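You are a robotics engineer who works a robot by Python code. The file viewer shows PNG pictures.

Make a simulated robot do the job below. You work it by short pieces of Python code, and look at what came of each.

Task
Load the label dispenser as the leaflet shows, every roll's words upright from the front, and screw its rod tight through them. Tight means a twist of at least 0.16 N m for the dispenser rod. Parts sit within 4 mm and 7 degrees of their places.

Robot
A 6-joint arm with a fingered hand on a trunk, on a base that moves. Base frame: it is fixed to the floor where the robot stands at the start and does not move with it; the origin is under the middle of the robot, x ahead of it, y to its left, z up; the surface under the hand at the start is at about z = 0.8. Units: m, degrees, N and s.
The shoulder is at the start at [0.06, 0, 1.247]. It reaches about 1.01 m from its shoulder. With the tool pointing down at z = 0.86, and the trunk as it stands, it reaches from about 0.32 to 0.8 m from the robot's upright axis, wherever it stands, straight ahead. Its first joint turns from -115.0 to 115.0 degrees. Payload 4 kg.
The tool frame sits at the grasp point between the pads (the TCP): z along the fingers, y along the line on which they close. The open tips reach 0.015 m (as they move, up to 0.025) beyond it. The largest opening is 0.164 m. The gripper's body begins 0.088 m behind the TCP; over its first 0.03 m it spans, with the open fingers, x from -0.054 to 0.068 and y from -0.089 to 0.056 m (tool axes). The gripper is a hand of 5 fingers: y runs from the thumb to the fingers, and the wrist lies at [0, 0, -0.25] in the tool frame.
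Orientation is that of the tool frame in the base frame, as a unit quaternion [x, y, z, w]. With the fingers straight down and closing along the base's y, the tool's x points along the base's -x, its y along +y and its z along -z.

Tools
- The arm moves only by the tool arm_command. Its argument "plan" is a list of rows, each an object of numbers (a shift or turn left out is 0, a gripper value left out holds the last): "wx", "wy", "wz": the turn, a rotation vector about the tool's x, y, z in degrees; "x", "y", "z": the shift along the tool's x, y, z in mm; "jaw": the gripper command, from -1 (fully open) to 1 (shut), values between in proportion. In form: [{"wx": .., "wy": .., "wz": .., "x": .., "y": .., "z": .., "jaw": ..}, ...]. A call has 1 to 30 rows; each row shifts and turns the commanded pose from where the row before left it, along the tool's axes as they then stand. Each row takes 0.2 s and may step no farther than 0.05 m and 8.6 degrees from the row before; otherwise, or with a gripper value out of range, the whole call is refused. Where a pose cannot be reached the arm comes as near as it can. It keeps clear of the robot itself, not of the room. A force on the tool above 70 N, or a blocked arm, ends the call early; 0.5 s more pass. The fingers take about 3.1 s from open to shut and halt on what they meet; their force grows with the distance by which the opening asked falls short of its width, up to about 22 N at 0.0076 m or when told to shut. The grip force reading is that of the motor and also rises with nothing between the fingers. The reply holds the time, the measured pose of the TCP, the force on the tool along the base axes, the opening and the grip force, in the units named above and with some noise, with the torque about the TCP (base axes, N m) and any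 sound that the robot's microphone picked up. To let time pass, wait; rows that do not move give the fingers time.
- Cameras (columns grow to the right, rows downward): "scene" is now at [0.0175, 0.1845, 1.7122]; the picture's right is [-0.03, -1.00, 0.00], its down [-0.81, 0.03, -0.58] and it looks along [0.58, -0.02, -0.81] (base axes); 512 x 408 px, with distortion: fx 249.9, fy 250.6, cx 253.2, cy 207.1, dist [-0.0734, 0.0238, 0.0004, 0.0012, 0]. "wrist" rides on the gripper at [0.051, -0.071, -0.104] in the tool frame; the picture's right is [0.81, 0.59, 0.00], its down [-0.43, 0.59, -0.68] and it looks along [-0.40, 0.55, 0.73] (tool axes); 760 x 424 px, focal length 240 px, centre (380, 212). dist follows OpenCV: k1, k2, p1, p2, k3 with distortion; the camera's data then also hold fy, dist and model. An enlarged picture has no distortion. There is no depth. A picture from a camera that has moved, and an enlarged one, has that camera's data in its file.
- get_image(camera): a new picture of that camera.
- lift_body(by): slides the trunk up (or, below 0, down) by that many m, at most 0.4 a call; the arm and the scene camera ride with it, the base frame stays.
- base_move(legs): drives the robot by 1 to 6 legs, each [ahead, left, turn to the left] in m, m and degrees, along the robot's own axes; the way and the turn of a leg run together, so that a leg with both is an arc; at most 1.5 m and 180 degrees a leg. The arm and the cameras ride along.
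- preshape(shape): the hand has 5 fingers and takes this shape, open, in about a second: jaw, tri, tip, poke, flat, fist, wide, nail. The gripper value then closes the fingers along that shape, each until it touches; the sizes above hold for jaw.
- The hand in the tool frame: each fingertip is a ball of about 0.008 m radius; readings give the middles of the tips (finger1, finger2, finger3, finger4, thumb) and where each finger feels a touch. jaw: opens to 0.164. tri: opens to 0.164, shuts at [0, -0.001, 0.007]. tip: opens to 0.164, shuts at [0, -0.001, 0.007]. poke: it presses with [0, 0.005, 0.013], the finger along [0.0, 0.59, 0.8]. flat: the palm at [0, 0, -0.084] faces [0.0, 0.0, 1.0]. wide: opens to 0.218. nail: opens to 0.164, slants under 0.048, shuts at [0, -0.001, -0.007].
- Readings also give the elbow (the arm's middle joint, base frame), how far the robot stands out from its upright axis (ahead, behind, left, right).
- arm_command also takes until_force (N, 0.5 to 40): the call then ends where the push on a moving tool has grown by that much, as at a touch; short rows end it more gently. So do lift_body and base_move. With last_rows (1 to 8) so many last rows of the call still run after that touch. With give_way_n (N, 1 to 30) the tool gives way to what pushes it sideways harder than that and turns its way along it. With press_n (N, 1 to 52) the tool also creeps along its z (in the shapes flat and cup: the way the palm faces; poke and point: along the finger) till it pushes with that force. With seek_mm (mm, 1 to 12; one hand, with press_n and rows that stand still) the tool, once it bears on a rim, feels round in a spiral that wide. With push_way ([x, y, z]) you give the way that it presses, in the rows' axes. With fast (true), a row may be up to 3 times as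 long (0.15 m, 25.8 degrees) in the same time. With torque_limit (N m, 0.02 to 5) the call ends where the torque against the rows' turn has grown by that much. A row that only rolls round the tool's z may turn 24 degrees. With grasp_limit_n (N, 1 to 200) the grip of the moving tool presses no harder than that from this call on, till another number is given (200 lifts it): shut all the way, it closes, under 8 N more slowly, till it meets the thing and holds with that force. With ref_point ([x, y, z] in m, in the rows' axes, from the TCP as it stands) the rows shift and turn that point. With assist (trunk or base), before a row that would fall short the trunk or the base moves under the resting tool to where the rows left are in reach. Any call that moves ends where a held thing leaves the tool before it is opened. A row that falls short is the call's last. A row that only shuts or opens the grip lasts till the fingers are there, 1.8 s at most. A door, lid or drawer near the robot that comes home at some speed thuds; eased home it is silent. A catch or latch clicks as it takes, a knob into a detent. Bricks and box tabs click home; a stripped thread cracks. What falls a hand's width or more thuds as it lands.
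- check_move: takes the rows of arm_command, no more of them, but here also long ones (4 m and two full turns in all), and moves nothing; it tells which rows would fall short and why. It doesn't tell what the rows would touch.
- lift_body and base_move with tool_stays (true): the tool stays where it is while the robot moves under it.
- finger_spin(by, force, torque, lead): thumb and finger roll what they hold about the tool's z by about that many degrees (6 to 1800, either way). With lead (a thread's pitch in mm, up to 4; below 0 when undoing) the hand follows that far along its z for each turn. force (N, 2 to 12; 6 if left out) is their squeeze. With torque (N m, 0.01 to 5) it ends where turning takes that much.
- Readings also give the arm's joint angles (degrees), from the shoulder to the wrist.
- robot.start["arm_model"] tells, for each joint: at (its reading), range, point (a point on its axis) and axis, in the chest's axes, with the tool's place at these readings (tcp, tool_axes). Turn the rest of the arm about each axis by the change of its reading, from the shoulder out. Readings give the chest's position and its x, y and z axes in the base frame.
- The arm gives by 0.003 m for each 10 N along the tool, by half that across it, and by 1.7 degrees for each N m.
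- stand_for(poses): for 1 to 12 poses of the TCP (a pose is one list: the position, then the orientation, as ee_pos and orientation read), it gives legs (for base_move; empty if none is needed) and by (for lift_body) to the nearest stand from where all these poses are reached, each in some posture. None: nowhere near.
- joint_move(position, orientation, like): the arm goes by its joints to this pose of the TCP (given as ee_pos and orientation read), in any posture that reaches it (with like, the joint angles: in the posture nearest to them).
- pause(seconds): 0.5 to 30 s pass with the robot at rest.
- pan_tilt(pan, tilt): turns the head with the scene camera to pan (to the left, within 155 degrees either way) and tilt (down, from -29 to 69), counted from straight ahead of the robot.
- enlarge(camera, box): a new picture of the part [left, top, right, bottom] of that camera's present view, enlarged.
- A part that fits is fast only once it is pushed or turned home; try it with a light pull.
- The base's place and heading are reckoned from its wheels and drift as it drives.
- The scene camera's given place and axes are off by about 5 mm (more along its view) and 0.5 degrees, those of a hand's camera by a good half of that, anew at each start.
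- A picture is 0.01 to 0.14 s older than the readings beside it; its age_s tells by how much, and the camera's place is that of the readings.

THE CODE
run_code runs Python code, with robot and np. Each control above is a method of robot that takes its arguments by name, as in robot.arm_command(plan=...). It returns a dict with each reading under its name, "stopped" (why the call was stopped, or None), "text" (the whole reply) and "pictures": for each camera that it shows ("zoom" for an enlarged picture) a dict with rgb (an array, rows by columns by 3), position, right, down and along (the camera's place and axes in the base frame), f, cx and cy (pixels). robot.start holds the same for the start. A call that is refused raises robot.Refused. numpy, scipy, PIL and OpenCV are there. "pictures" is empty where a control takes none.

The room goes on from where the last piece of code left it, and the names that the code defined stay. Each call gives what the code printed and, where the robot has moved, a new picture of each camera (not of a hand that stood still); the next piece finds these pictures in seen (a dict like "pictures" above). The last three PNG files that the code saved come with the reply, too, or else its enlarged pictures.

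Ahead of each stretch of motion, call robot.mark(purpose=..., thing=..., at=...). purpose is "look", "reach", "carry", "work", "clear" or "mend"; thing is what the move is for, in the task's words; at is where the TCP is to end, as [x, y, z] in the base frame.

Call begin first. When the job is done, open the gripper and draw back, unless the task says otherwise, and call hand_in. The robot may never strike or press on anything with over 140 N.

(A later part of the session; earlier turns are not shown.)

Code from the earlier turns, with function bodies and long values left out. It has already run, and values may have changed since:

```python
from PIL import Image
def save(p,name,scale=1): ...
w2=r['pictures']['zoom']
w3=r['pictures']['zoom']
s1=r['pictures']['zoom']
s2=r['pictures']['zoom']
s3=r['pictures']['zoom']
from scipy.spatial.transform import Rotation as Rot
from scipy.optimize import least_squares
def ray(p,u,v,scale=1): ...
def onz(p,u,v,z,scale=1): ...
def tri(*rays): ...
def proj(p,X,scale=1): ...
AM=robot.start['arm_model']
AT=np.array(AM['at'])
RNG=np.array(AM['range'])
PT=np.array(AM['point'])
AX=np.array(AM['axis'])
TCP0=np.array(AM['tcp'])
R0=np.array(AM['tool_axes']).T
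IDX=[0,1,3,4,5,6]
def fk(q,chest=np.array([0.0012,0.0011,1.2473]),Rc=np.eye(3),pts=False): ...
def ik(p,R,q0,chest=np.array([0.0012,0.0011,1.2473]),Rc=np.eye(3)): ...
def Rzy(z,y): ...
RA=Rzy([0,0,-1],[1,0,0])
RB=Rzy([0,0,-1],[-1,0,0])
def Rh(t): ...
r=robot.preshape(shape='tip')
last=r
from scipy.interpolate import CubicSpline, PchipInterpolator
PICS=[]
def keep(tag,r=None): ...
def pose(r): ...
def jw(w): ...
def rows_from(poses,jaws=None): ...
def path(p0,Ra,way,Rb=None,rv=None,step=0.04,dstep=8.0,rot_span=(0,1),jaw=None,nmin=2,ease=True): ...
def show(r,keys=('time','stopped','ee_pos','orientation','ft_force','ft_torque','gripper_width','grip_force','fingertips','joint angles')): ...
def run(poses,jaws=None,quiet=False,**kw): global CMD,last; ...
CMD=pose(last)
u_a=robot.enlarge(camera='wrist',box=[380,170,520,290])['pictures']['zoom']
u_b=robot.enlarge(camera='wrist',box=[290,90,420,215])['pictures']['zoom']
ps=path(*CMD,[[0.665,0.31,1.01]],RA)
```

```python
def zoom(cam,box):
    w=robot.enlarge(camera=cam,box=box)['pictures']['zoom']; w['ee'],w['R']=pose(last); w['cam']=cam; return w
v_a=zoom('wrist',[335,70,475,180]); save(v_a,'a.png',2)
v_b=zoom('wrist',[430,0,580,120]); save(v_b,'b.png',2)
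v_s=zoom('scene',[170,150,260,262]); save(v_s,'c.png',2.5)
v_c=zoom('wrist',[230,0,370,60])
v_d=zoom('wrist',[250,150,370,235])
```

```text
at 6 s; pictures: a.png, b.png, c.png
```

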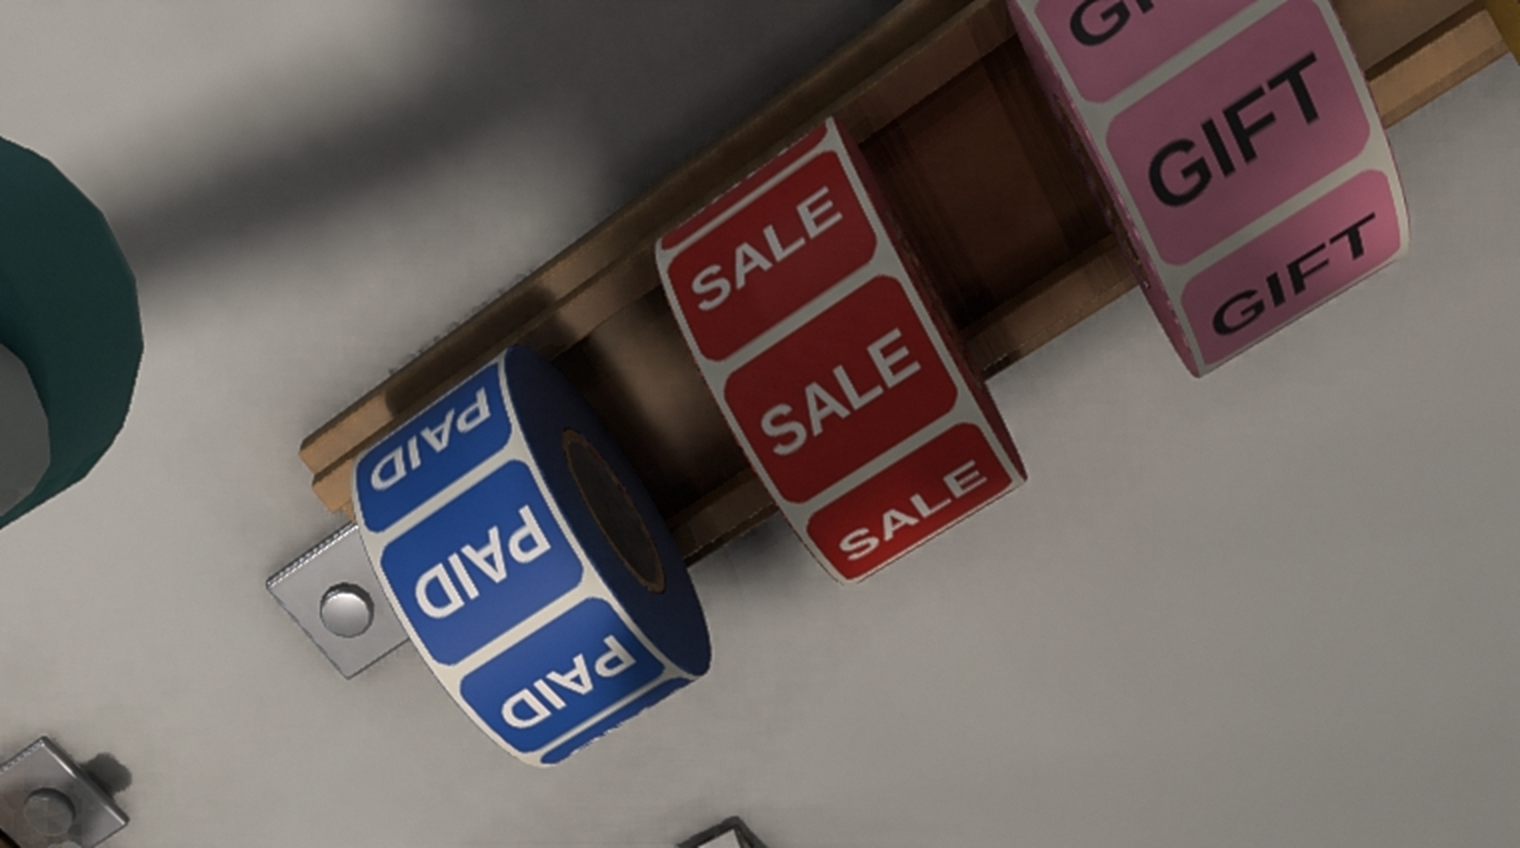

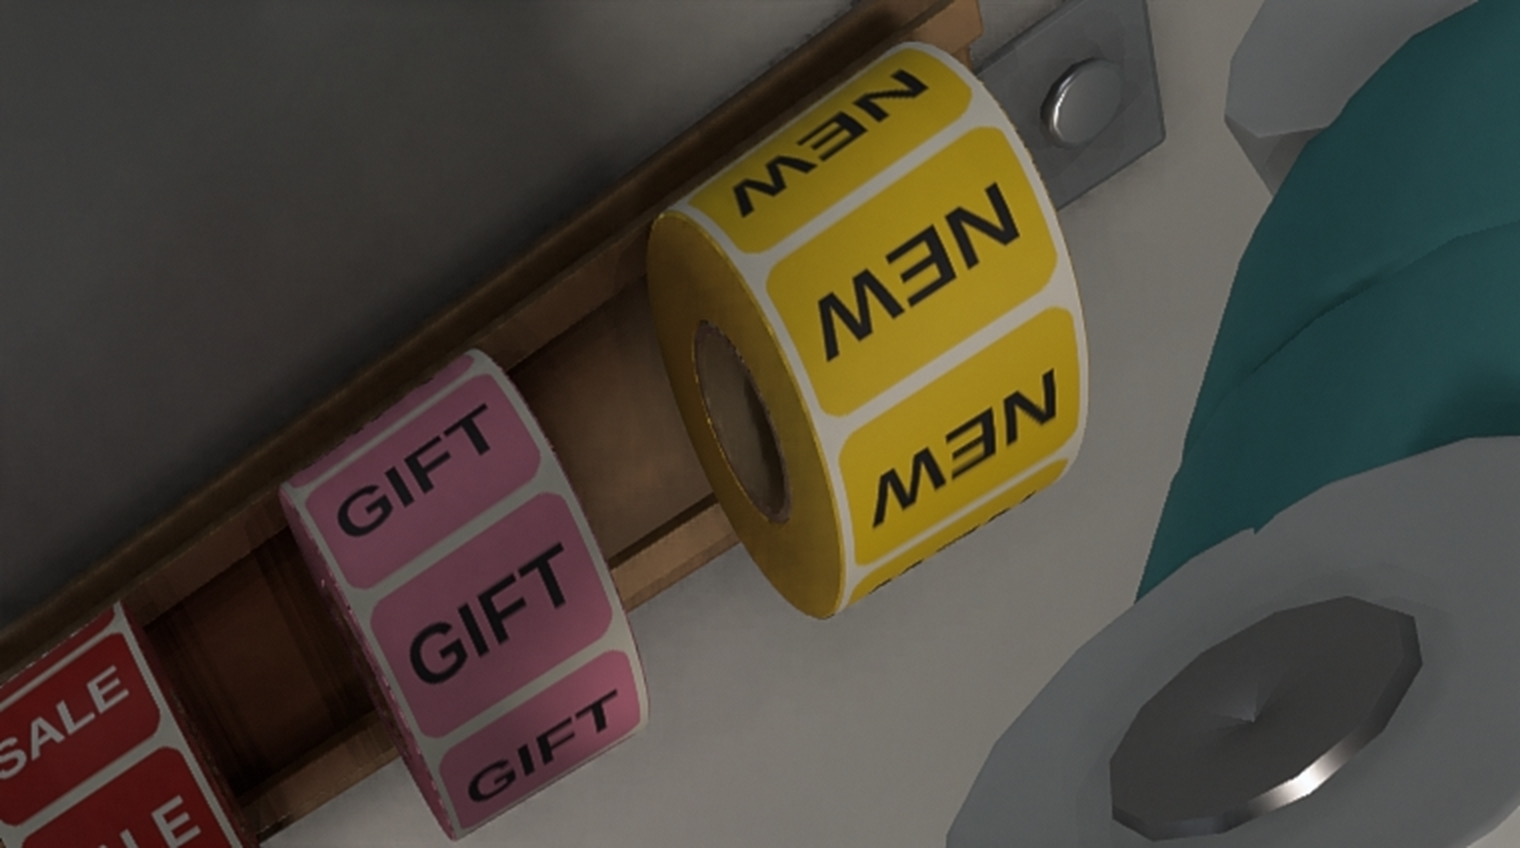

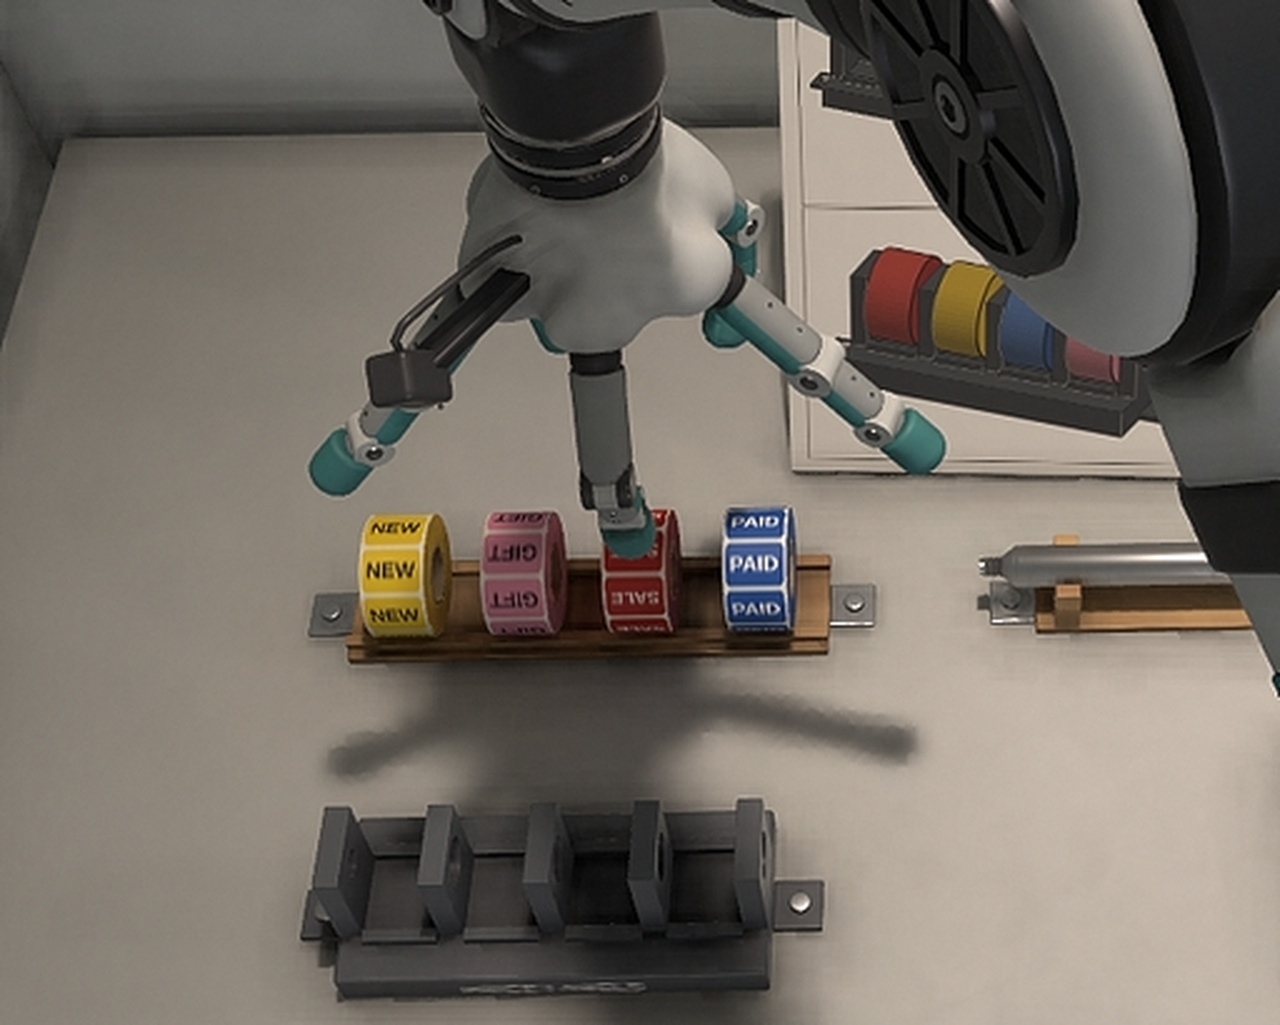

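```python
save(t_b,'a.png',2.5); save(u_a,'b.png',2); 
im=Image.new('RGB',(1520,848*2));im.paste(Image.fromarray(v_c['rgb']).resize((1520,848),Image.LANCZOS),(0,0));im.paste(Image.fromarray(v_d['rgb']).resize((1520,848),Image.LANCZOS),(0,848));im.save('c.png')
```

```text
at 6 s; pictures: a.png, b.png, c.png
```

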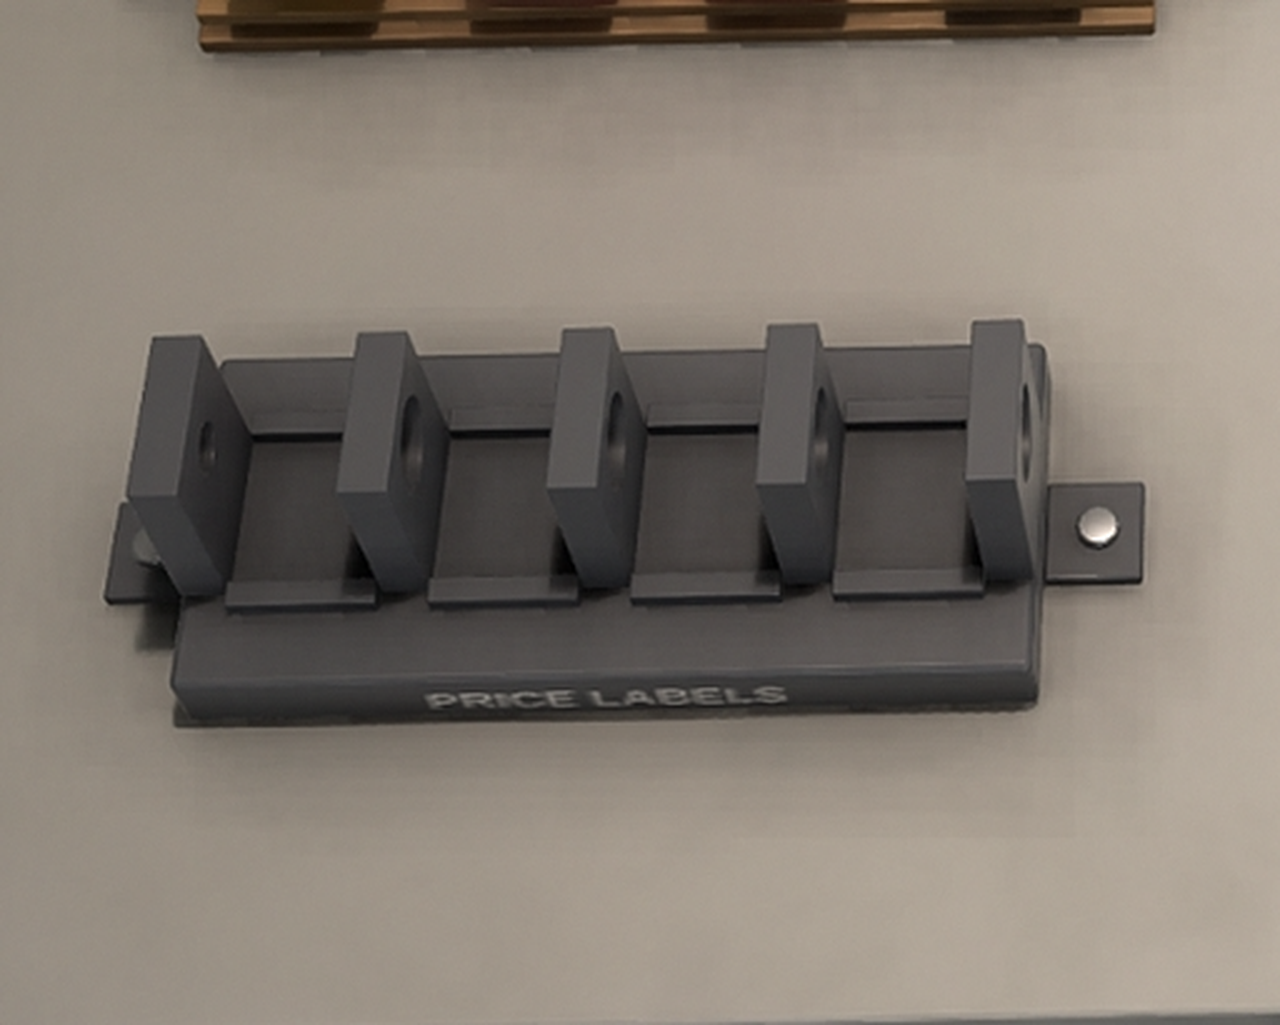

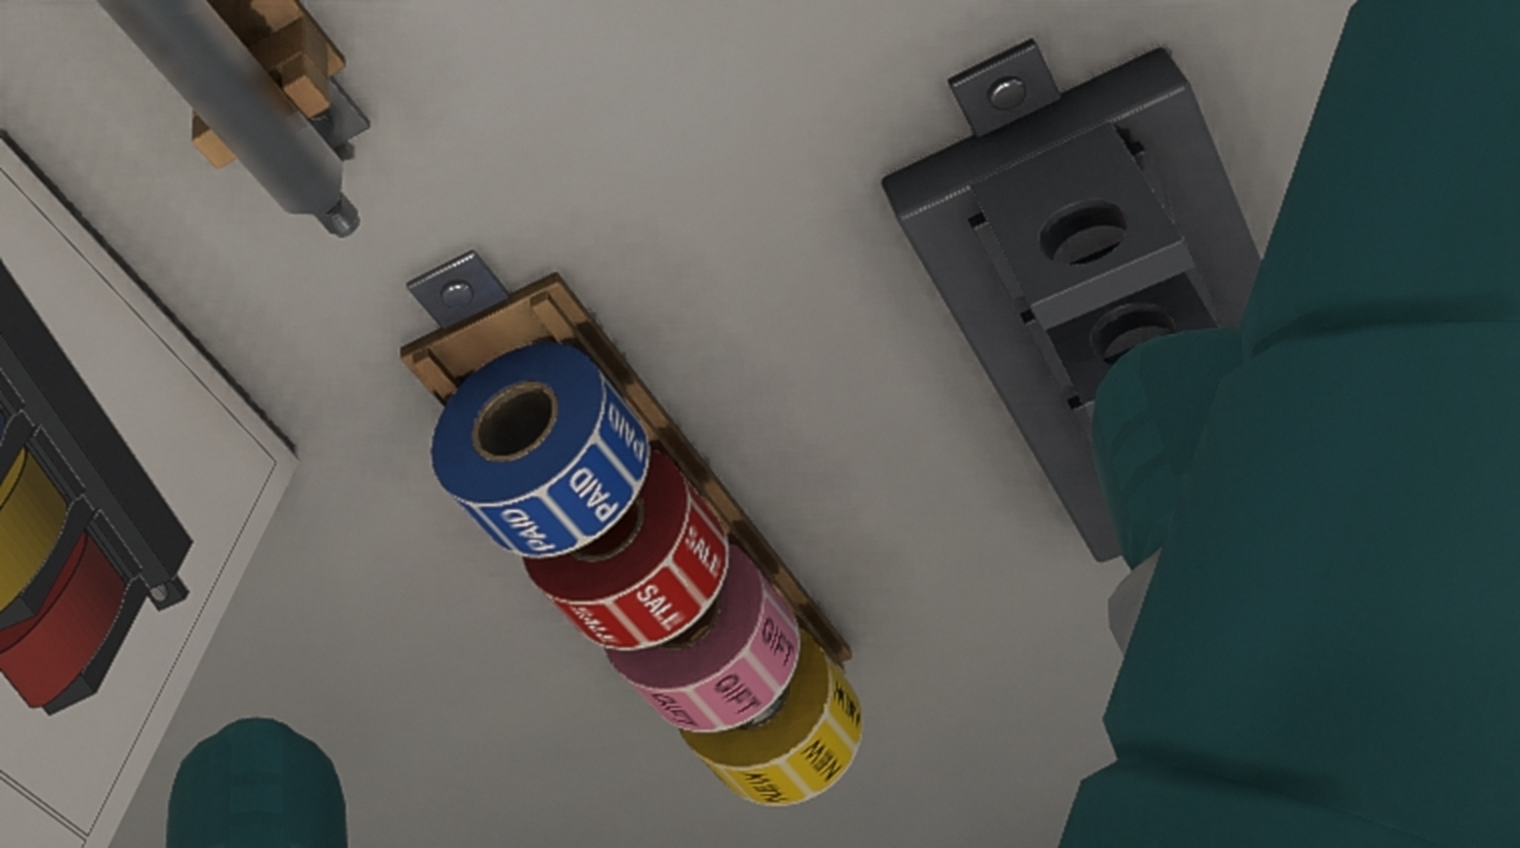

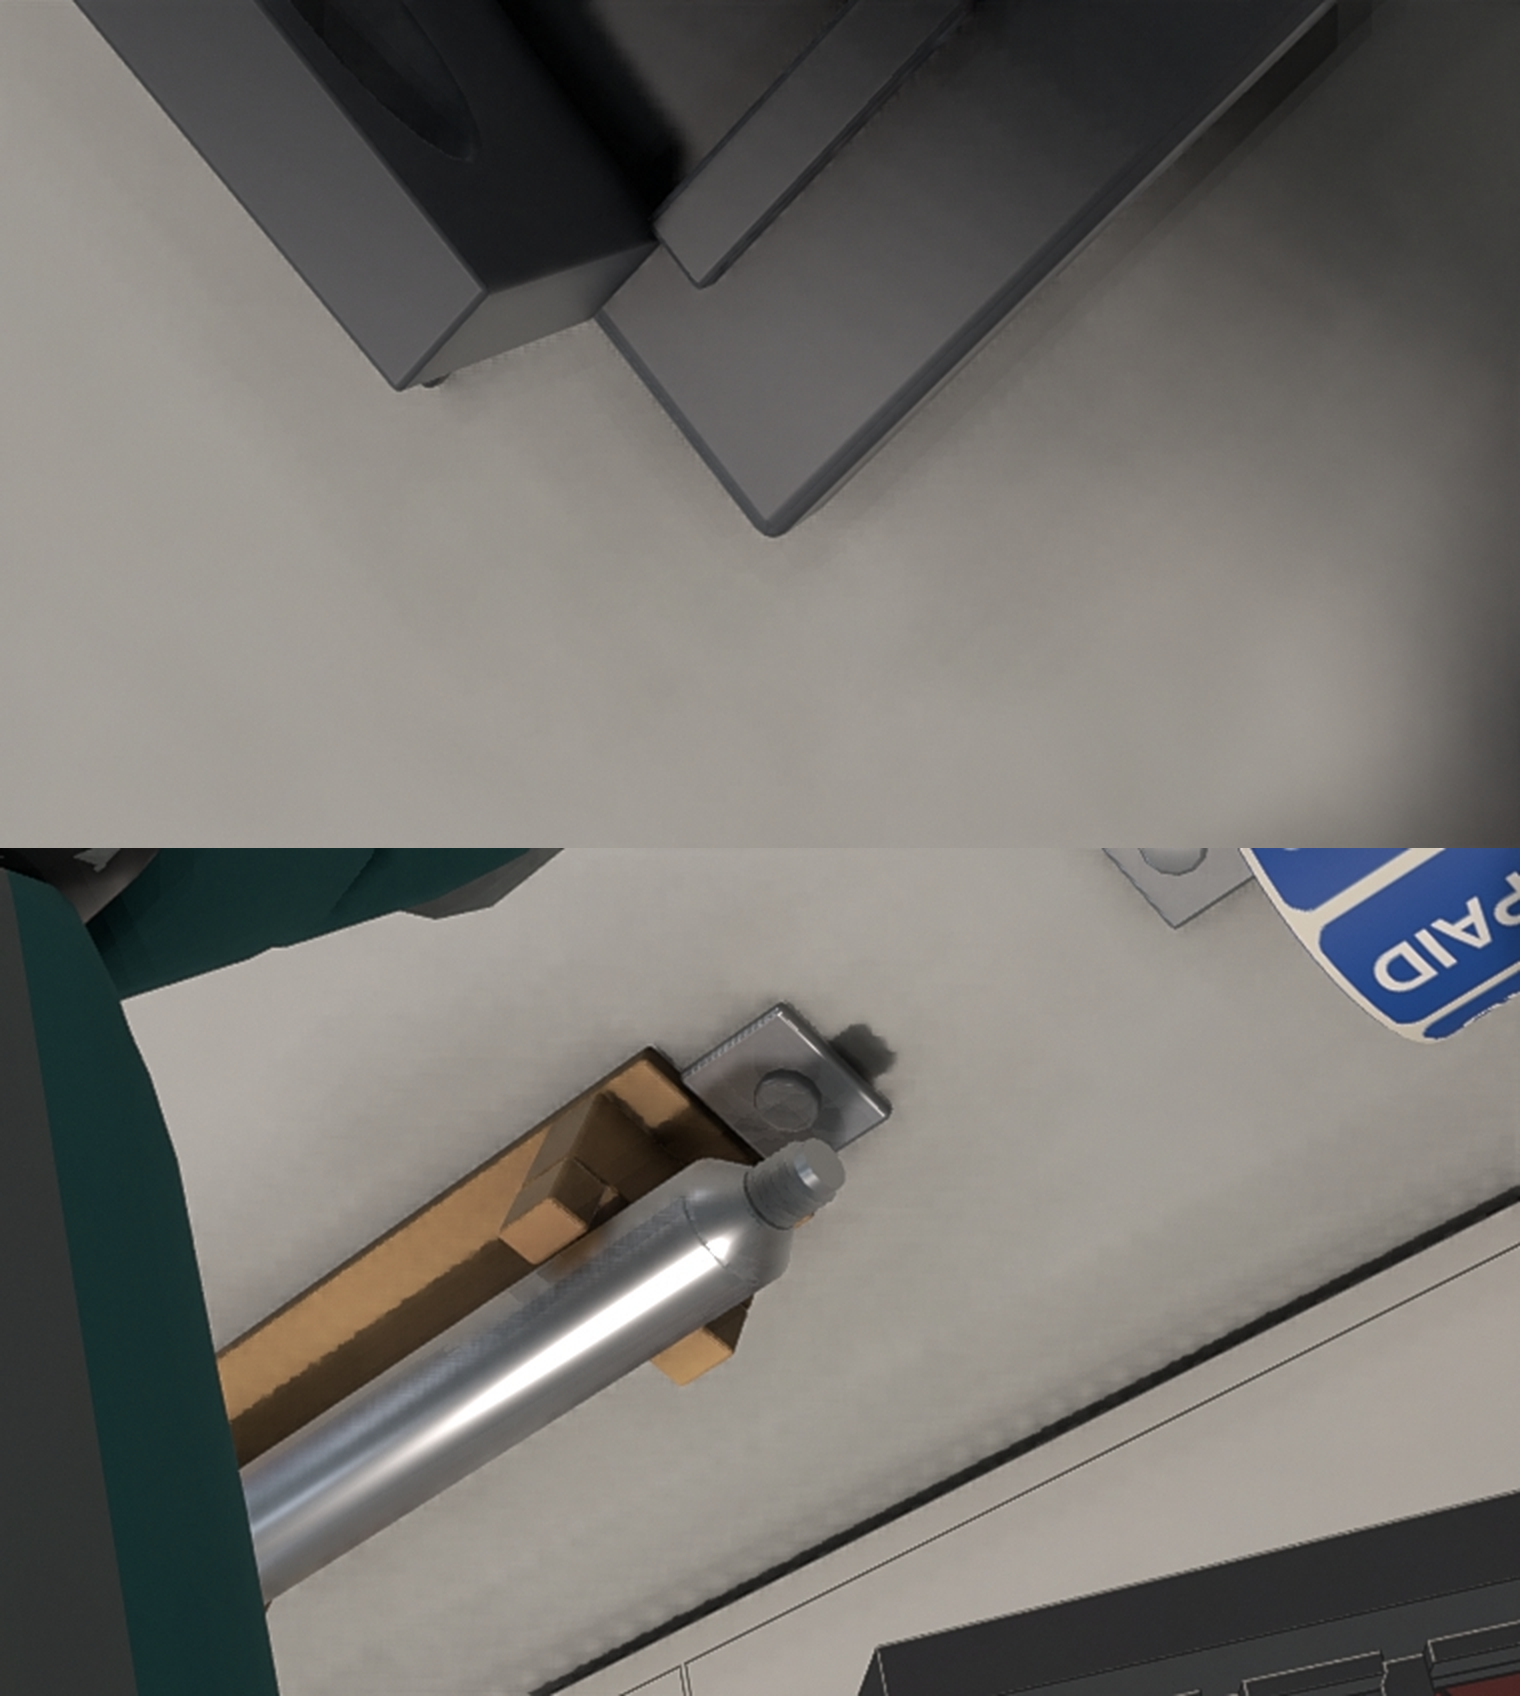

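```python
# view groups: (camera, pose id)
for p_,g in [(s1,'S0'),(s2,'S0'),(s3,'S0'),(w2,'W0'),(w3,'W0'),(t_a,'S1'),(t_b,'S1'),(t_c,'S1'),(u_a,'W1'),(u_b,'W1'),(v_a,'W2'),(v_b,'W2'),(v_c,'W2'),(v_d,'W2'),(v_s,'S2')]: p_['g']=g
OBS=[]
def ob(name,*lst):
    for p,u,v,s in lst: OBS.append((name,p,u,v,s))
ob('tbR',(s1,1151,552,2.5),(w3,285,229,1.5),(u_a,457,293,2),(v_a,346,611,2),(v_s,856,602,2.5))
ob('tbL',(s1,149,572,2.5),(v_b,1089,103,2),(v_s,331,613,2.5))
ob('ttRn',(s1,1189,596,2.5),(w3,294,205,1.5),(u_a,474,254,2),(v_a,268,587,2))
ob('ttRf',(s1,1191,521,2.5),(w3,253,226,1.5),(u_a,409,287,2),(v_a,349,679,2),(v_d,1176,79,2))
ob('ttLf',(s1,118,541,2.5),(v_b,1165,137,2),(v_s,315,594,2.5))
ob('dbR',(s2,1047,527,2.5),(w3,625,106,1.5),(u_a,1008,93,2),(t_b,1097,524,2.5),(v_s,799,900,2.5))
ob('rbL',(s3,200,551,2.5),(v_d,786,254,2),(v_a,47,815,2))
ob('rtLn',(s3,156,604,2.5),(v_d,780,162,2),(w2,778,468,1.5),(u_a,368,124,2))
ob('w5fr',(s2,976,321,2.5),(t_b,1023,320,2.5),(w3,630,251,1.5),(u_a,1030,305,2),(v_c,399,391,2))
ob('w5fl',(s2,929,322,2.5),(t_b,973,322,2.5),(w3,638,267,1.5),(u_a,1045,331,2),(v_c,486,292,2))
ob('w5nr',(s2,972,463,2.5),(t_b,1017,479,2.5),(w3,724,214,1.5),(u_a,1183,240,2))
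ob('w5nl',(s2,923,465,2.5),(t_b,966,480,2.5),(w3,729,233,1.5),(u_a,1195,267,2))
ob('w1fl',(s2,145,337,2.5),(t_b,153,338,2.5),(w3,791,468,1.5))
ob('h5',(s2,980,428,2.5),(t_b,1025,432,2.5),(w3,663,204,1.5),(u_a,1083,233,2))
ob('blueR',(s1,1033,483,2.5),(w3,320,313,1.5),(u_a,515,421,2))
ob('yelR',(s1,352,495,2.5),(v_b,741,422,2),(v_s,438,578,2.5))
ob('rodtip',(s3,131,473,2.5),(v_d,825,319,2),(u_a,344,222,2))
ob('leaf',(s1,1031,313,2.5),(u_a,297,459,2),(w3,191,331,1.5),(v_s,793,470,2.5))
KNOWN={}
def camM(p): return np.c_[p['right'],p['down'],p['along']]
def orth(M):
    U,_,Vt=np.linalg.svd(M);return U@Vt
CAL=dict(W=np.zeros(6),S=np.zeros(6),B=np.zeros(3),G={})
def corr(p,cal=None):
    cal=cal or CAL
    g=p.get('g') or ('W' if p.get('cam','wrist')=='wrist' else 'S')+'x'
    c=cal[g[0]];M=orth(camM(p))
    pos=np.array(p['position'])+M@c[:3];M=M@Rot.from_rotvec(c[3:]).as_matrix()
    if g in cal['G']:
        e=cal['G'][g];pos=pos+e[:3];M=Rot.from_rotvec(e[3:]).as_matrix()@M
    if g[1:]=='0':
        Rb=Rot.from_rotvec([0,0,cal['B'][2]]).as_matrix();pos=Rb@pos+np.r_[cal['B'][:2],0];M=Rb@M
    q=dict(p);q.update(position=pos,right=M[:,0],down=M[:,1],along=M[:,2]);return q
def bundle(verbose=True):
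    global CAL,LM
    names=sorted({o[0] for o in OBS if o[0] not in KNOWN});groups=sorted({o[1]['g'] for o in OBS})
    X0=[tri(*[ray(o[1],o[2],o[3],o[4]) for o in OBS if o[0]==n])[0] for n in names]
    def un(x):
        cal=dict(W=x[:6],S=x[6:12],B=x[12:15],G={g:x[15+6*i:21+6*i] for i,g in enumerate(groups)})
        L=dict(zip(names,x[15+6*len(groups):].reshape(-1,3)));L.update(KNOWN);return cal,L
    def f(x,det=False):
        cal,L=un(x);cache={};res=[]
        for n,p,u,v,s in OBS:
            if id(p) not in cache: cache[id(p)]=corr(p,cal)
            q=cache[id(p)];D=(L[n]-q['position'])@q['along']
            res.append((proj(q,L[n],s)[0]-[u,v])/s/q['f']*D*1000)
        if det: return res
        w=np.array([1/(0.35 if o[0] not in KNOWN else 0.7) for o in OBS])[:,None]
        return np.r_[(np.array(res)*w).ravel(),x[:3]/0.002,x[3:6]/np.radians(0.25),x[6:9]/0.004,x[9:12]/np.radians(0.4),x[12:14]/0.002,x[14]/0.003,
                     np.concatenate([np.r_[cal['G'][g][:3]/0.0003,cal['G'][g][3:]/0.001] for g in groups])]
    s=least_squares(f,np.r_[np.zeros(15+6*len(groups)),np.ravel(X0)],x_scale=0.001,loss='soft_l1',f_scale=2)
    CAL,LM=un(s.x)
    cov=np.linalg.inv(s.jac.T@s.jac);sd=np.sqrt(np.diag(cov))*1000
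    print('W',CAL['W'][:3]*1000,np.degrees(CAL['W'][3:]),'sd',sd[:3]);print('S',CAL['S'][:3]*1000,np.degrees(CAL['S'][3:]));print('B',CAL['B']*1000)
    res=f(s.x,True)
    if verbose:
        for i,n in enumerate(names): print(n,LM[n],'sd',sd[15+6*len(groups):].reshape(-1,3)[i].round(1),[(o[1]['g'],round(float(np.linalg.norm(r_)),1)) for o,r_ in zip(OBS,res) if o[0]==n])
        for n in KNOWN: print(n,[(o[1]['g'],r_.round(1)) for o,r_ in zip(OBS,res) if o[0]==n])
p_,R_=pose(last);ft=np.array(last['fingertips'])
KNOWN['f1_2']=p_+R_@ft[0];KNOWN['f4_2']=p_+R_@ft[3];KNOWN['th_2']=p_+R_@ft[4]
for n in KNOWN: print(n,proj(v_s,KNOWN[n],2.5))
KNOWN={}
bundle()
for i in (0,3,4): print(i,proj(corr(v_s),p_+R_@ft[i],2.5))
```

```text
f1_2 [[328.0481 460.2624]]
f4_2 [[914.576  445.8533]]
th_2 [[621.9838 519.0991]]
W [-0.0129  0.5641  4.2967] [ 0.0783  0.0977 -0.1776] sd [1.2533 1.837  2.3123]
S [-1.5293 -5.4475 -7.5742] [-0.0571  0.0138  0.2216]
B [ 0.6139 -0.3236  0.8655]
blueR [0.7023 0.2604 0.8392] sd [0.9 1.  3. ] [('S0', 0.1), ('W0', 0.2), ('W1', 0.3)]
dbR [0.5445 0.257  0.809 ] sd [1.3 1.2 3. ] [('S0', 0.3), ('W0', 1.1), ('W1', 0.7), ('S1', 0.2), ('S2', 0.8)]
h5 [0.5442 0.2689 0.8554] sd [1.3 1.2 2.9] [('S0', 0.3), ('S1', 0.1), ('W0', 0.2), ('W1', 0.1)]
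leaf [0.7828 0.2642 0.8087] sd [0.9 1.  3.2] [('S0', 0.6), ('W1', 0.5), ('W0', 0.4), ('S2', 0.3)]
rbL [0.7009 0.1579 0.8096] sd [0.8 0.8 3. ] [('S0', 0.1), ('W2', 0.3), ('W2', 0.2)]
rodtip [0.7028 0.1718 0.8349] sd [0.7 0.7 2.9] [('S0', 0.6), ('W2', 0.2), ('W1', 0.4)]
rtLn [0.6903 0.1671 0.8055] sd [0.7 0.7 3. ] [('S0', 0.6), ('W2', 0.3), ('W0', 0.2), ('W1', 0.2)]
tbL [0.7057 0.4849 0.8081] sd [1.7 2.1 4. ] [('S0', 0.4), ('W2', 0.4), ('S2', 0.4)]
tbR [0.7023 0.2327 0.8084] sd [0.8 0.9 3. ] [('S0', 0.6), ('W0', 0.3), ('W1', 0.0), ('W2', 0.3), ('S2', 0.5)]
ttLf [0.7171 0.4941 0.8067] sd [1.8 2.2 4.1] [('S0', 0.1), ('W2', 0.4), ('S2', 0.5)]
ttRf [0.7135 0.2236 0.8067] sd [0.7 0.8 3. ] [('S0', 0.8), ('W0', 0.2), ('W1', 0.2), ('W2', 0.1), ('W2', 0.3)]
ttRn [0.6907 0.2238 0.8065] sd [0.8 0.9 3. ] [('S0', 0.5), ('W0', 0.2), ('W1', 0.2), ('W2', 0.3)]
w1fl [0.5652 0.4536 0.8703] sd [1.6 1.9 3.2] [('S0', 0.1), ('S1', 0.2), ('W0', 0.2)]
w5fl [0.5628 0.2792 0.871 ] sd [1.3 1.2 2.8] [('S0', 0.3), ('S1', 0.2), ('W0', 0.5), ('W1', 0.2), ('W2', 0.1)]
w5fr [0.5626 0.2688 0.8707] sd [1.2 1.1 2.8] [('S0', 0.1), ('S1', 0.2), ('W0', 0.8), ('W1', 0.2), ('W2', 0.2)]
w5nl [0.5258 0.2796 0.8711] sd [1.4 1.3 2.9] [('S0', 0.3), ('S1', 0.3), ('W0', 1.7), ('W1', 0.2)]
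w5nr [0.5251 0.2688 0.8718] sd [1.4 1.2 2.9] [('S0', 0.2), ('S1', 0.2), ('W0', 1.2), ('W1', 0.9)]
yelR [0.704  0.4274 0.8387] sd [1.7 1.8 4.1] [('S0', 0.6), ('W2', 0.2), ('S2', 0.9)]
0 [[337.4186 475.271 ]]
3 [[918.7619 458.5855]]
4 [[629.0013 532.332 ]]
at 6 s; pictures: none, as the robot has not moved
```

```python
def Rz(a): return Rot.from_euler('z',a,degrees=True).as_matrix()
YAW=-0.75
ps=path(*CMD,[[0.700,0.425,0.96],[0.711,0.442,0.915]],Rz(YAW)@RA,step=0.035)
robot.mark(purpose='reach',thing='yellow roll',at=[0.711,0.442,0.856])
run(ps)
x_a=zoom('wrist',[290,40,490,190]); save(x_a,'a.png',2)
x_b=zoom('wrist',[230,60,520,300]); save(x_b,'b.png',2)
x_s=zoom('scene',[155,180,245,262]); save(x_s,'c.png',2.5)
for p_,g in [(x_a,'W3'),(x_b,'W3'),(x_s,'S3')]: p_['g']=g
```

```text
time: 8.2
ee_pos: [0.7097, 0.4405, 0.9166]
orientation: [0.71, 0.704, 0.001, -0.001]
ft_force: [0.0, -0.4, -0.3]
ft_torque: [-0.02, -0.02, 0.02]
gripper_width: 0.0942
grip_force: 0.0
fingertips: [[0.1115, -0.036, -0.0099], [0.0326, 0.0449, 0.0077], [-0.0326, 0.0451, 0.0069], [-0.1085, -0.0345, -0.007], [0.0002, -0.0555, 0.0072]]
joint angles: [-37.7, 69.8, 0.0, 49.5, 0.2, 60.6, 38.1]
joints allow a turn about the tool's z of: [130.0, -210.0]
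at 8 s; pictures: scene, wrist, a.png, b.png, c.png
```

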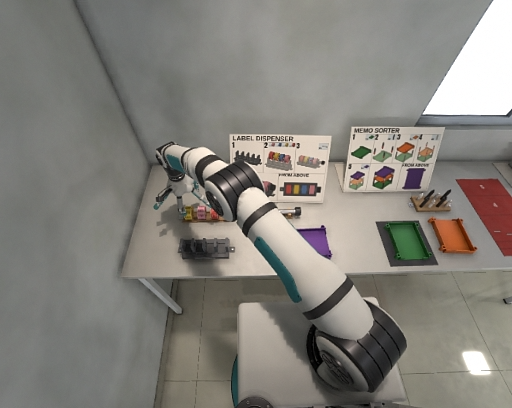

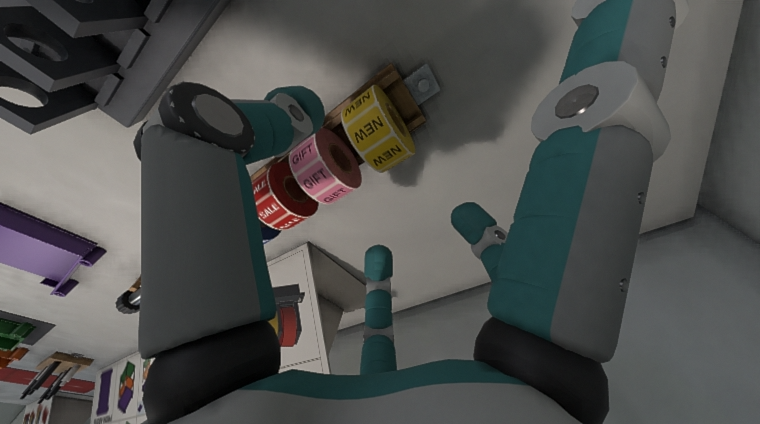

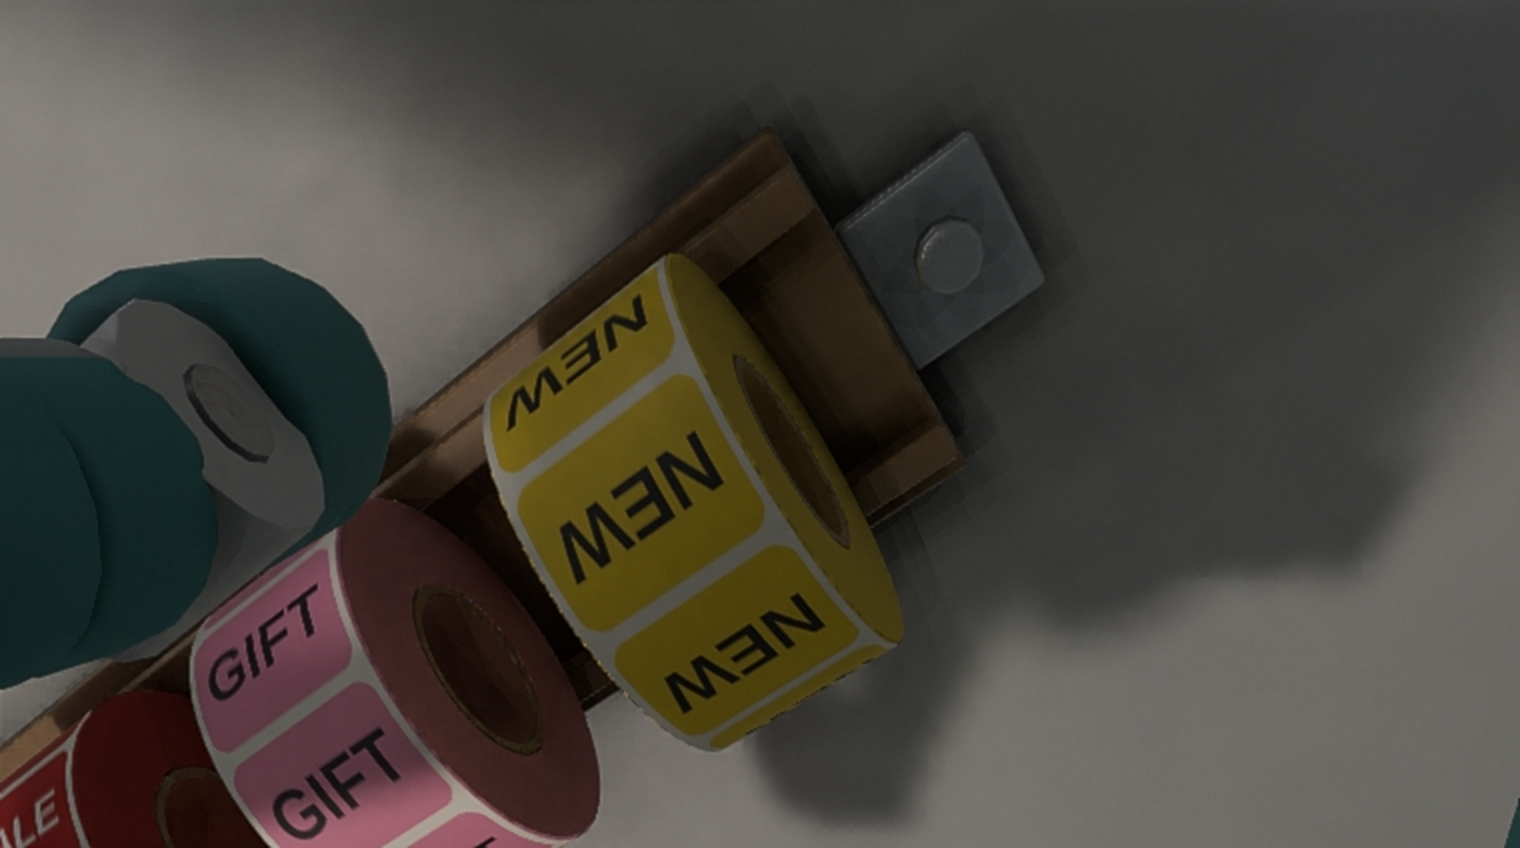

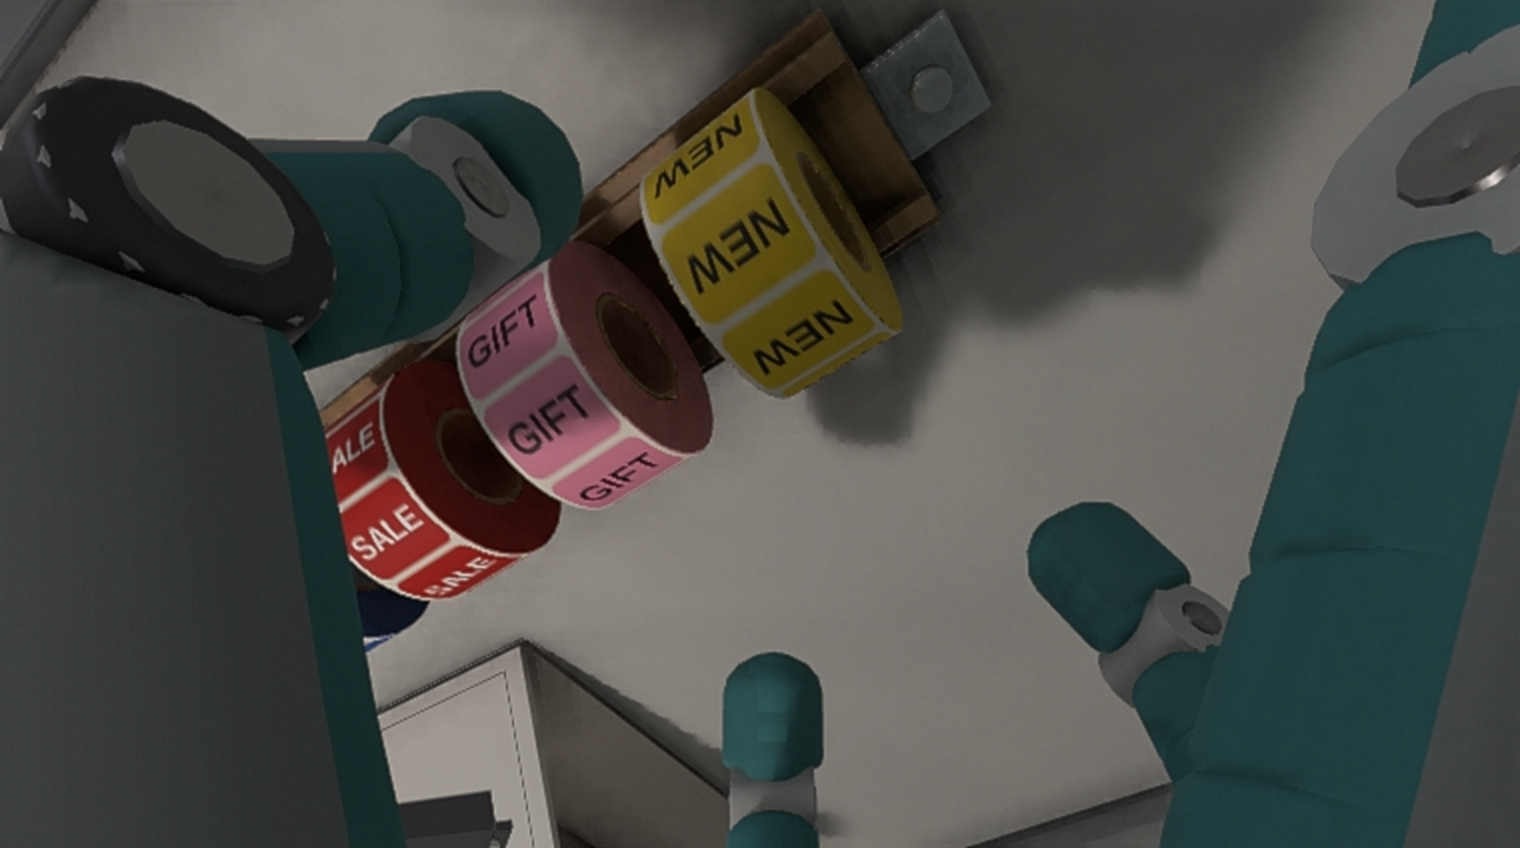

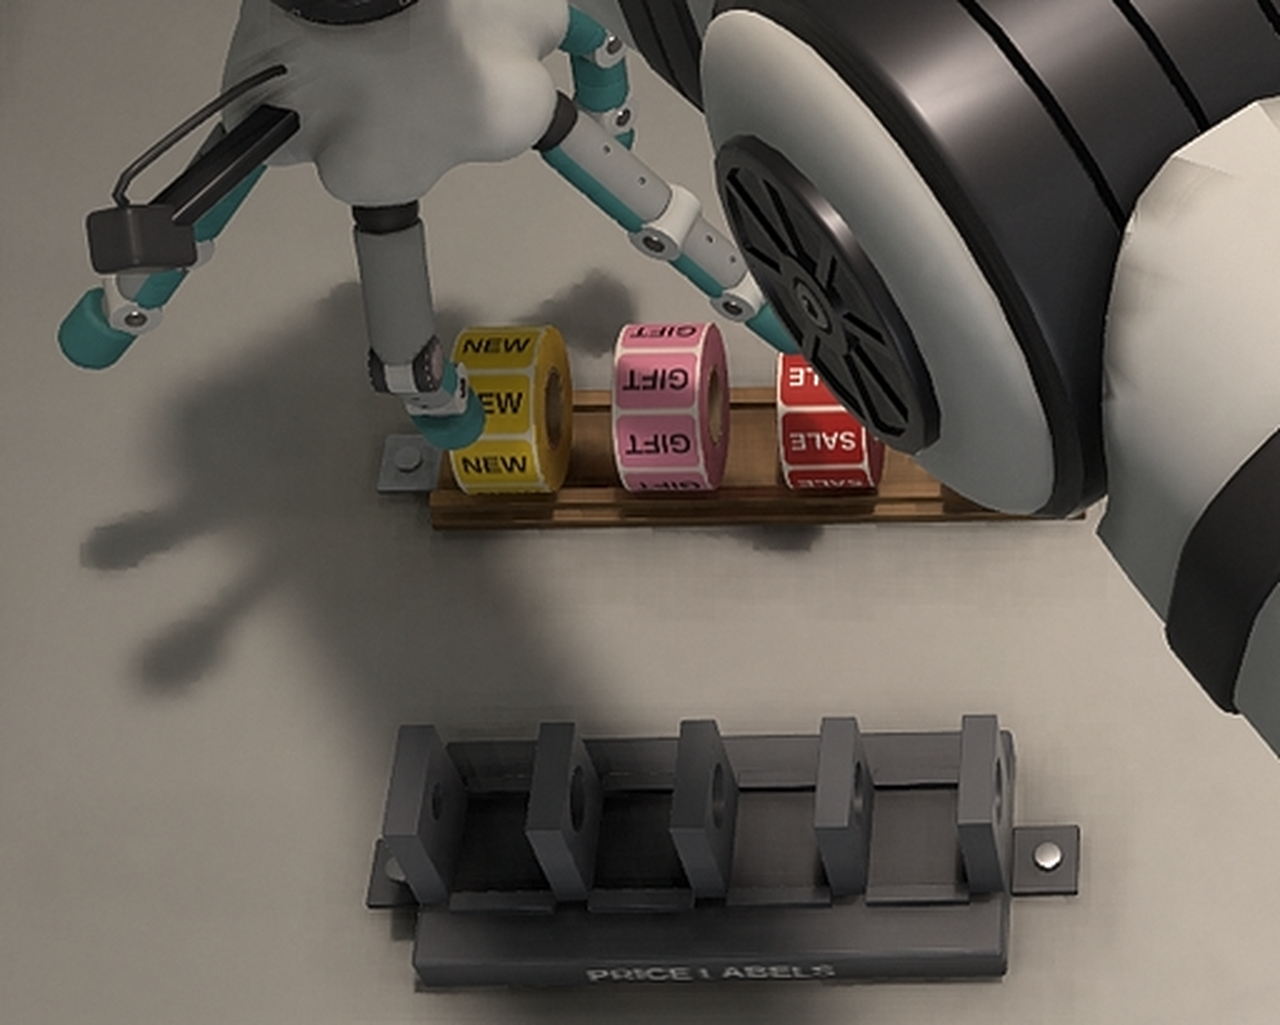

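```python
import cv2
ob('tbL',(x_a,950,257,2),(x_s,408,458,2.5))
ob('ttLf',(x_a,1044,280,2),(x_s,386,435,2.5))
ob('ttLn',(x_a,969,133,2),(x_s,378,490,2.5),(s1,108,615,2.5))
ob('dbR',(x_s,1047,854,2.5)); ob('w5fr',(x_s,997,715,2.5)); ob('w1fl',(x_s,401,727,2.5)); ob('yelR',(x_s,555,409,2.5))
ob('leaf',(x_b,524,645,2))
bundle()
def circ(c,a,r,n=90):
    a=np.array(a,float)/np.linalg.norm(a);e1=np.cross(a,[0,0,1.]);e1/=np.linalg.norm(e1);e2=np.cross(e1,a)
    t=np.linspace(0,2*np.pi,n+1);return np.array(c)+r*(np.cos(t)[:,None]*e1+np.sin(t)[:,None]*e2)
def overlay(p,curves,name,scale=2,gain=1.0,pts=()):
    q=corr(p);im=cv2.resize(np.clip(p['rgb']*gain,0,255).astype(np.uint8),None,fx=scale,fy=scale,interpolation=cv2.INTER_CUBIC)
    for C in curves:
        uv=proj(q,C,scale);cv2.polylines(im,[np.round(uv*16).astype(np.int32)],False,(0,255,0),1,cv2.LINE_AA,4)
    for P in pts:
        uv=proj(q,P,scale)[0];cv2.circle(im,tuple(np.round(uv).astype(int)),3,(255,0,255),-1)
    Image.fromarray(im).save(name);return im
def rollcurves(c,a,r=0.0287,w=0.0295,rc=0.0135):
    a=np.array(a,float)/np.linalg.norm(a)
    return [circ(c+a*w/2,a,r),circ(c-a*w/2,a,r),circ(c+a*w/2,a,rc),circ(c-a*w/2,a,rc)]
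def cdist(q,C,pts,s):
    uv=proj(q,C,s);out=[]
    for P in pts:
        A=uv[:-1];B=uv[1:];d=B-A;t=np.clip(((P-A)*d).sum(1)/(d*d).sum(1),0,1);N=A+t[:,None]*d;i=np.argmin(((N-P)**2).sum(1))
        out.append((d[i,0]*(P-N[i])[1]-d[i,1]*(P-N[i])[0])/np.linalg.norm(d[i]))
    return np.array(out)/s/q['f']*((C.mean(0)-q['position'])@q['along'])*1000
YD=[(x_a,2,0,[(667,270),(700,372),(760,497),(832,607),(893,644),(722,291),(800,400),(866,525),(903,620)]),
    (x_a,2,1,[(484,430),(499,490),(545,572),(610,678),(680,738)]),
    (x_a,2,2,[(738,355),(850,545),(770,470),(810,432)]),
    (v_b,2,1,[(668,211),(720,253),(775,345),(820,460),(843,570),(826,617),(770,570),(705,475),(657,330),(648,260)]),
    (v_b,2,0,[(960,66),(1020,140),(1062,225),(1087,340),(1082,430)]),
    (v_b,2,3,[(705,322),(778,522),(694,380),(790,470)])]
def fitroll(D,x0,free):
    x0=np.array(x0,float)
    def f(y):
        x=x0.copy();x[free]=y;C=rollcurves(x[:3],[x[3],1,x[4]],*x[5:8])
        return np.concatenate([cdist(corr(p),C[k],np.array(P,float),s) for p,s,k,P in D])
    s=least_squares(f,x0[free],x_scale=0.001,loss='soft_l1',f_scale=0.3);x=x0.copy();x[free]=s.x;print('rms',np.sqrt(np.mean(s.fun**2)).round(2));return x
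Y=fitroll(YD,[0.704,0.442,0.8387,0.013,0,0.0287,0.0295,0.0135],[0,1,2,3,5,6,7]);print(Y)
p_,R_=pose(last)
overlay(x_b,rollcurves(Y[:3],[Y[3],1,Y[4]],*Y[5:]),'a.png',gain=1.5,pts=[p_+R_@np.array(t) for t in last['fingertips']]);
```

```text
W [ 0.376  -0.0333  3.6204] [ 0.099   0.0651 -0.0994] sd [1.2005 1.7344 2.2519]
S [ -1.3067  -5.9964 -10.9087] [-0.129  -0.0204  0.2505]
B [ 0.1331 -0.3799  0.9316]
blueR [0.7024 0.2612 0.8377] sd [0.8 0.8 2.6] [('S0', 0.1), ('W0', 0.2), ('W1', 0.3)]
dbR [0.5438 0.2578 0.8075] sd [1.1 1.  2.6] [('S0', 0.3), ('W0', 1.2), ('W1', 0.7), ('S1', 0.2), ('S2', 0.9), ('S3', 0.1)]
h5 [0.5436 0.2698 0.8542] sd [1.1 1.  2.6] [('S0', 0.3), ('S1', 0.2), ('W0', 0.2), ('W1', 0.1)]
leaf [0.7836 0.2652 0.8065] sd [0.7 0.7 2.6] [('S0', 0.6), ('W1', 0.5), ('W0', 0.3), ('S2', 0.5), ('W3', 0.2)]
rbL [0.7006 0.1583 0.8082] sd [0.7 0.8 2.7] [('S0', 0.1), ('W2', 0.3), ('W2', 0.2)]
rodtip [0.7027 0.1721 0.8335] sd [0.7 0.7 2.6] [('S0', 0.8), ('W2', 0.3), ('W1', 0.4)]
rtLn [0.6902 0.1674 0.804 ] sd [0.7 0.7 2.6] [('S0', 0.7), ('W2', 0.3), ('W0', 0.2), ('W1', 0.2)]
tbL [0.7062 0.4868 0.8065] sd [1.3 1.2 2.9] [('S0', 0.3), ('W2', 0.4), ('S2', 0.5), ('W3', 0.1), ('S3', 0.2)]
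tbR [0.7022 0.2333 0.8069] sd [0.7 0.7 2.6] [('S0', 0.6), ('W0', 0.3), ('W1', 0.0), ('W2', 0.3), ('S2', 0.4)]
ttLf [0.7176 0.4962 0.8048] sd [1.4 1.3 3. ] [('S0', 0.1), ('W2', 0.5), ('S2', 0.4), ('W3', 0.1), ('S3', 0.2)]
ttLn [0.6952 0.4963 0.8035] sd [1.4 1.3 3. ] [('W3', 0.1), ('S3', 0.2), ('S0', 0.3)]
ttRf [0.7135 0.2241 0.8052] sd [0.7 0.7 2.6] [('S0', 0.6), ('W0', 0.2), ('W1', 0.2), ('W2', 0.1), ('W2', 0.3)]
ttRn [0.6906 0.2244 0.805 ] sd [0.7 0.7 2.6] [('S0', 0.5), ('W0', 0.2), ('W1', 0.2), ('W2', 0.2)]
w1fl [0.5647 0.4553 0.869 ] sd [1.4 1.4 2.8] [('S0', 0.2), ('S1', 0.2), ('W0', 0.1), ('S3', 0.3)]
w5fl [0.5622 0.2801 0.8699] sd [1.1 1.  2.5] [('S0', 0.2), ('S1', 0.2), ('W0', 0.5), ('W1', 0.2), ('W2', 0.1)]
w5fr [0.562  0.2696 0.8696] sd [1.1 1.  2.5] [('S0', 0.0), ('S1', 0.3), ('W0', 0.7), ('W1', 0.3), ('W2', 0.2), ('S3', 0.2)]
w5nl [0.5251 0.2805 0.87  ] sd [1.2 1.1 2.6] [('S0', 0.3), ('S1', 0.4), ('W0', 1.6), ('W1', 0.2)]
w5nr [0.5243 0.2697 0.8707] sd [1.2 1.1 2.6] [('S0', 0.2), ('S1', 0.2), ('W0', 1.2), ('W1', 0.9)]
yelR [0.7042 0.4287 0.8376] sd [1.6 1.2 3.3] [('S0', 0.6), ('W2', 0.1), ('S2', 1.1), ('S3', 0.4)]
rms 0.56
[0.7055 0.4438 0.8362 0.0145 0.     0.0287 0.0294 0.0145]
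at 8 s; pictures: a.png
```

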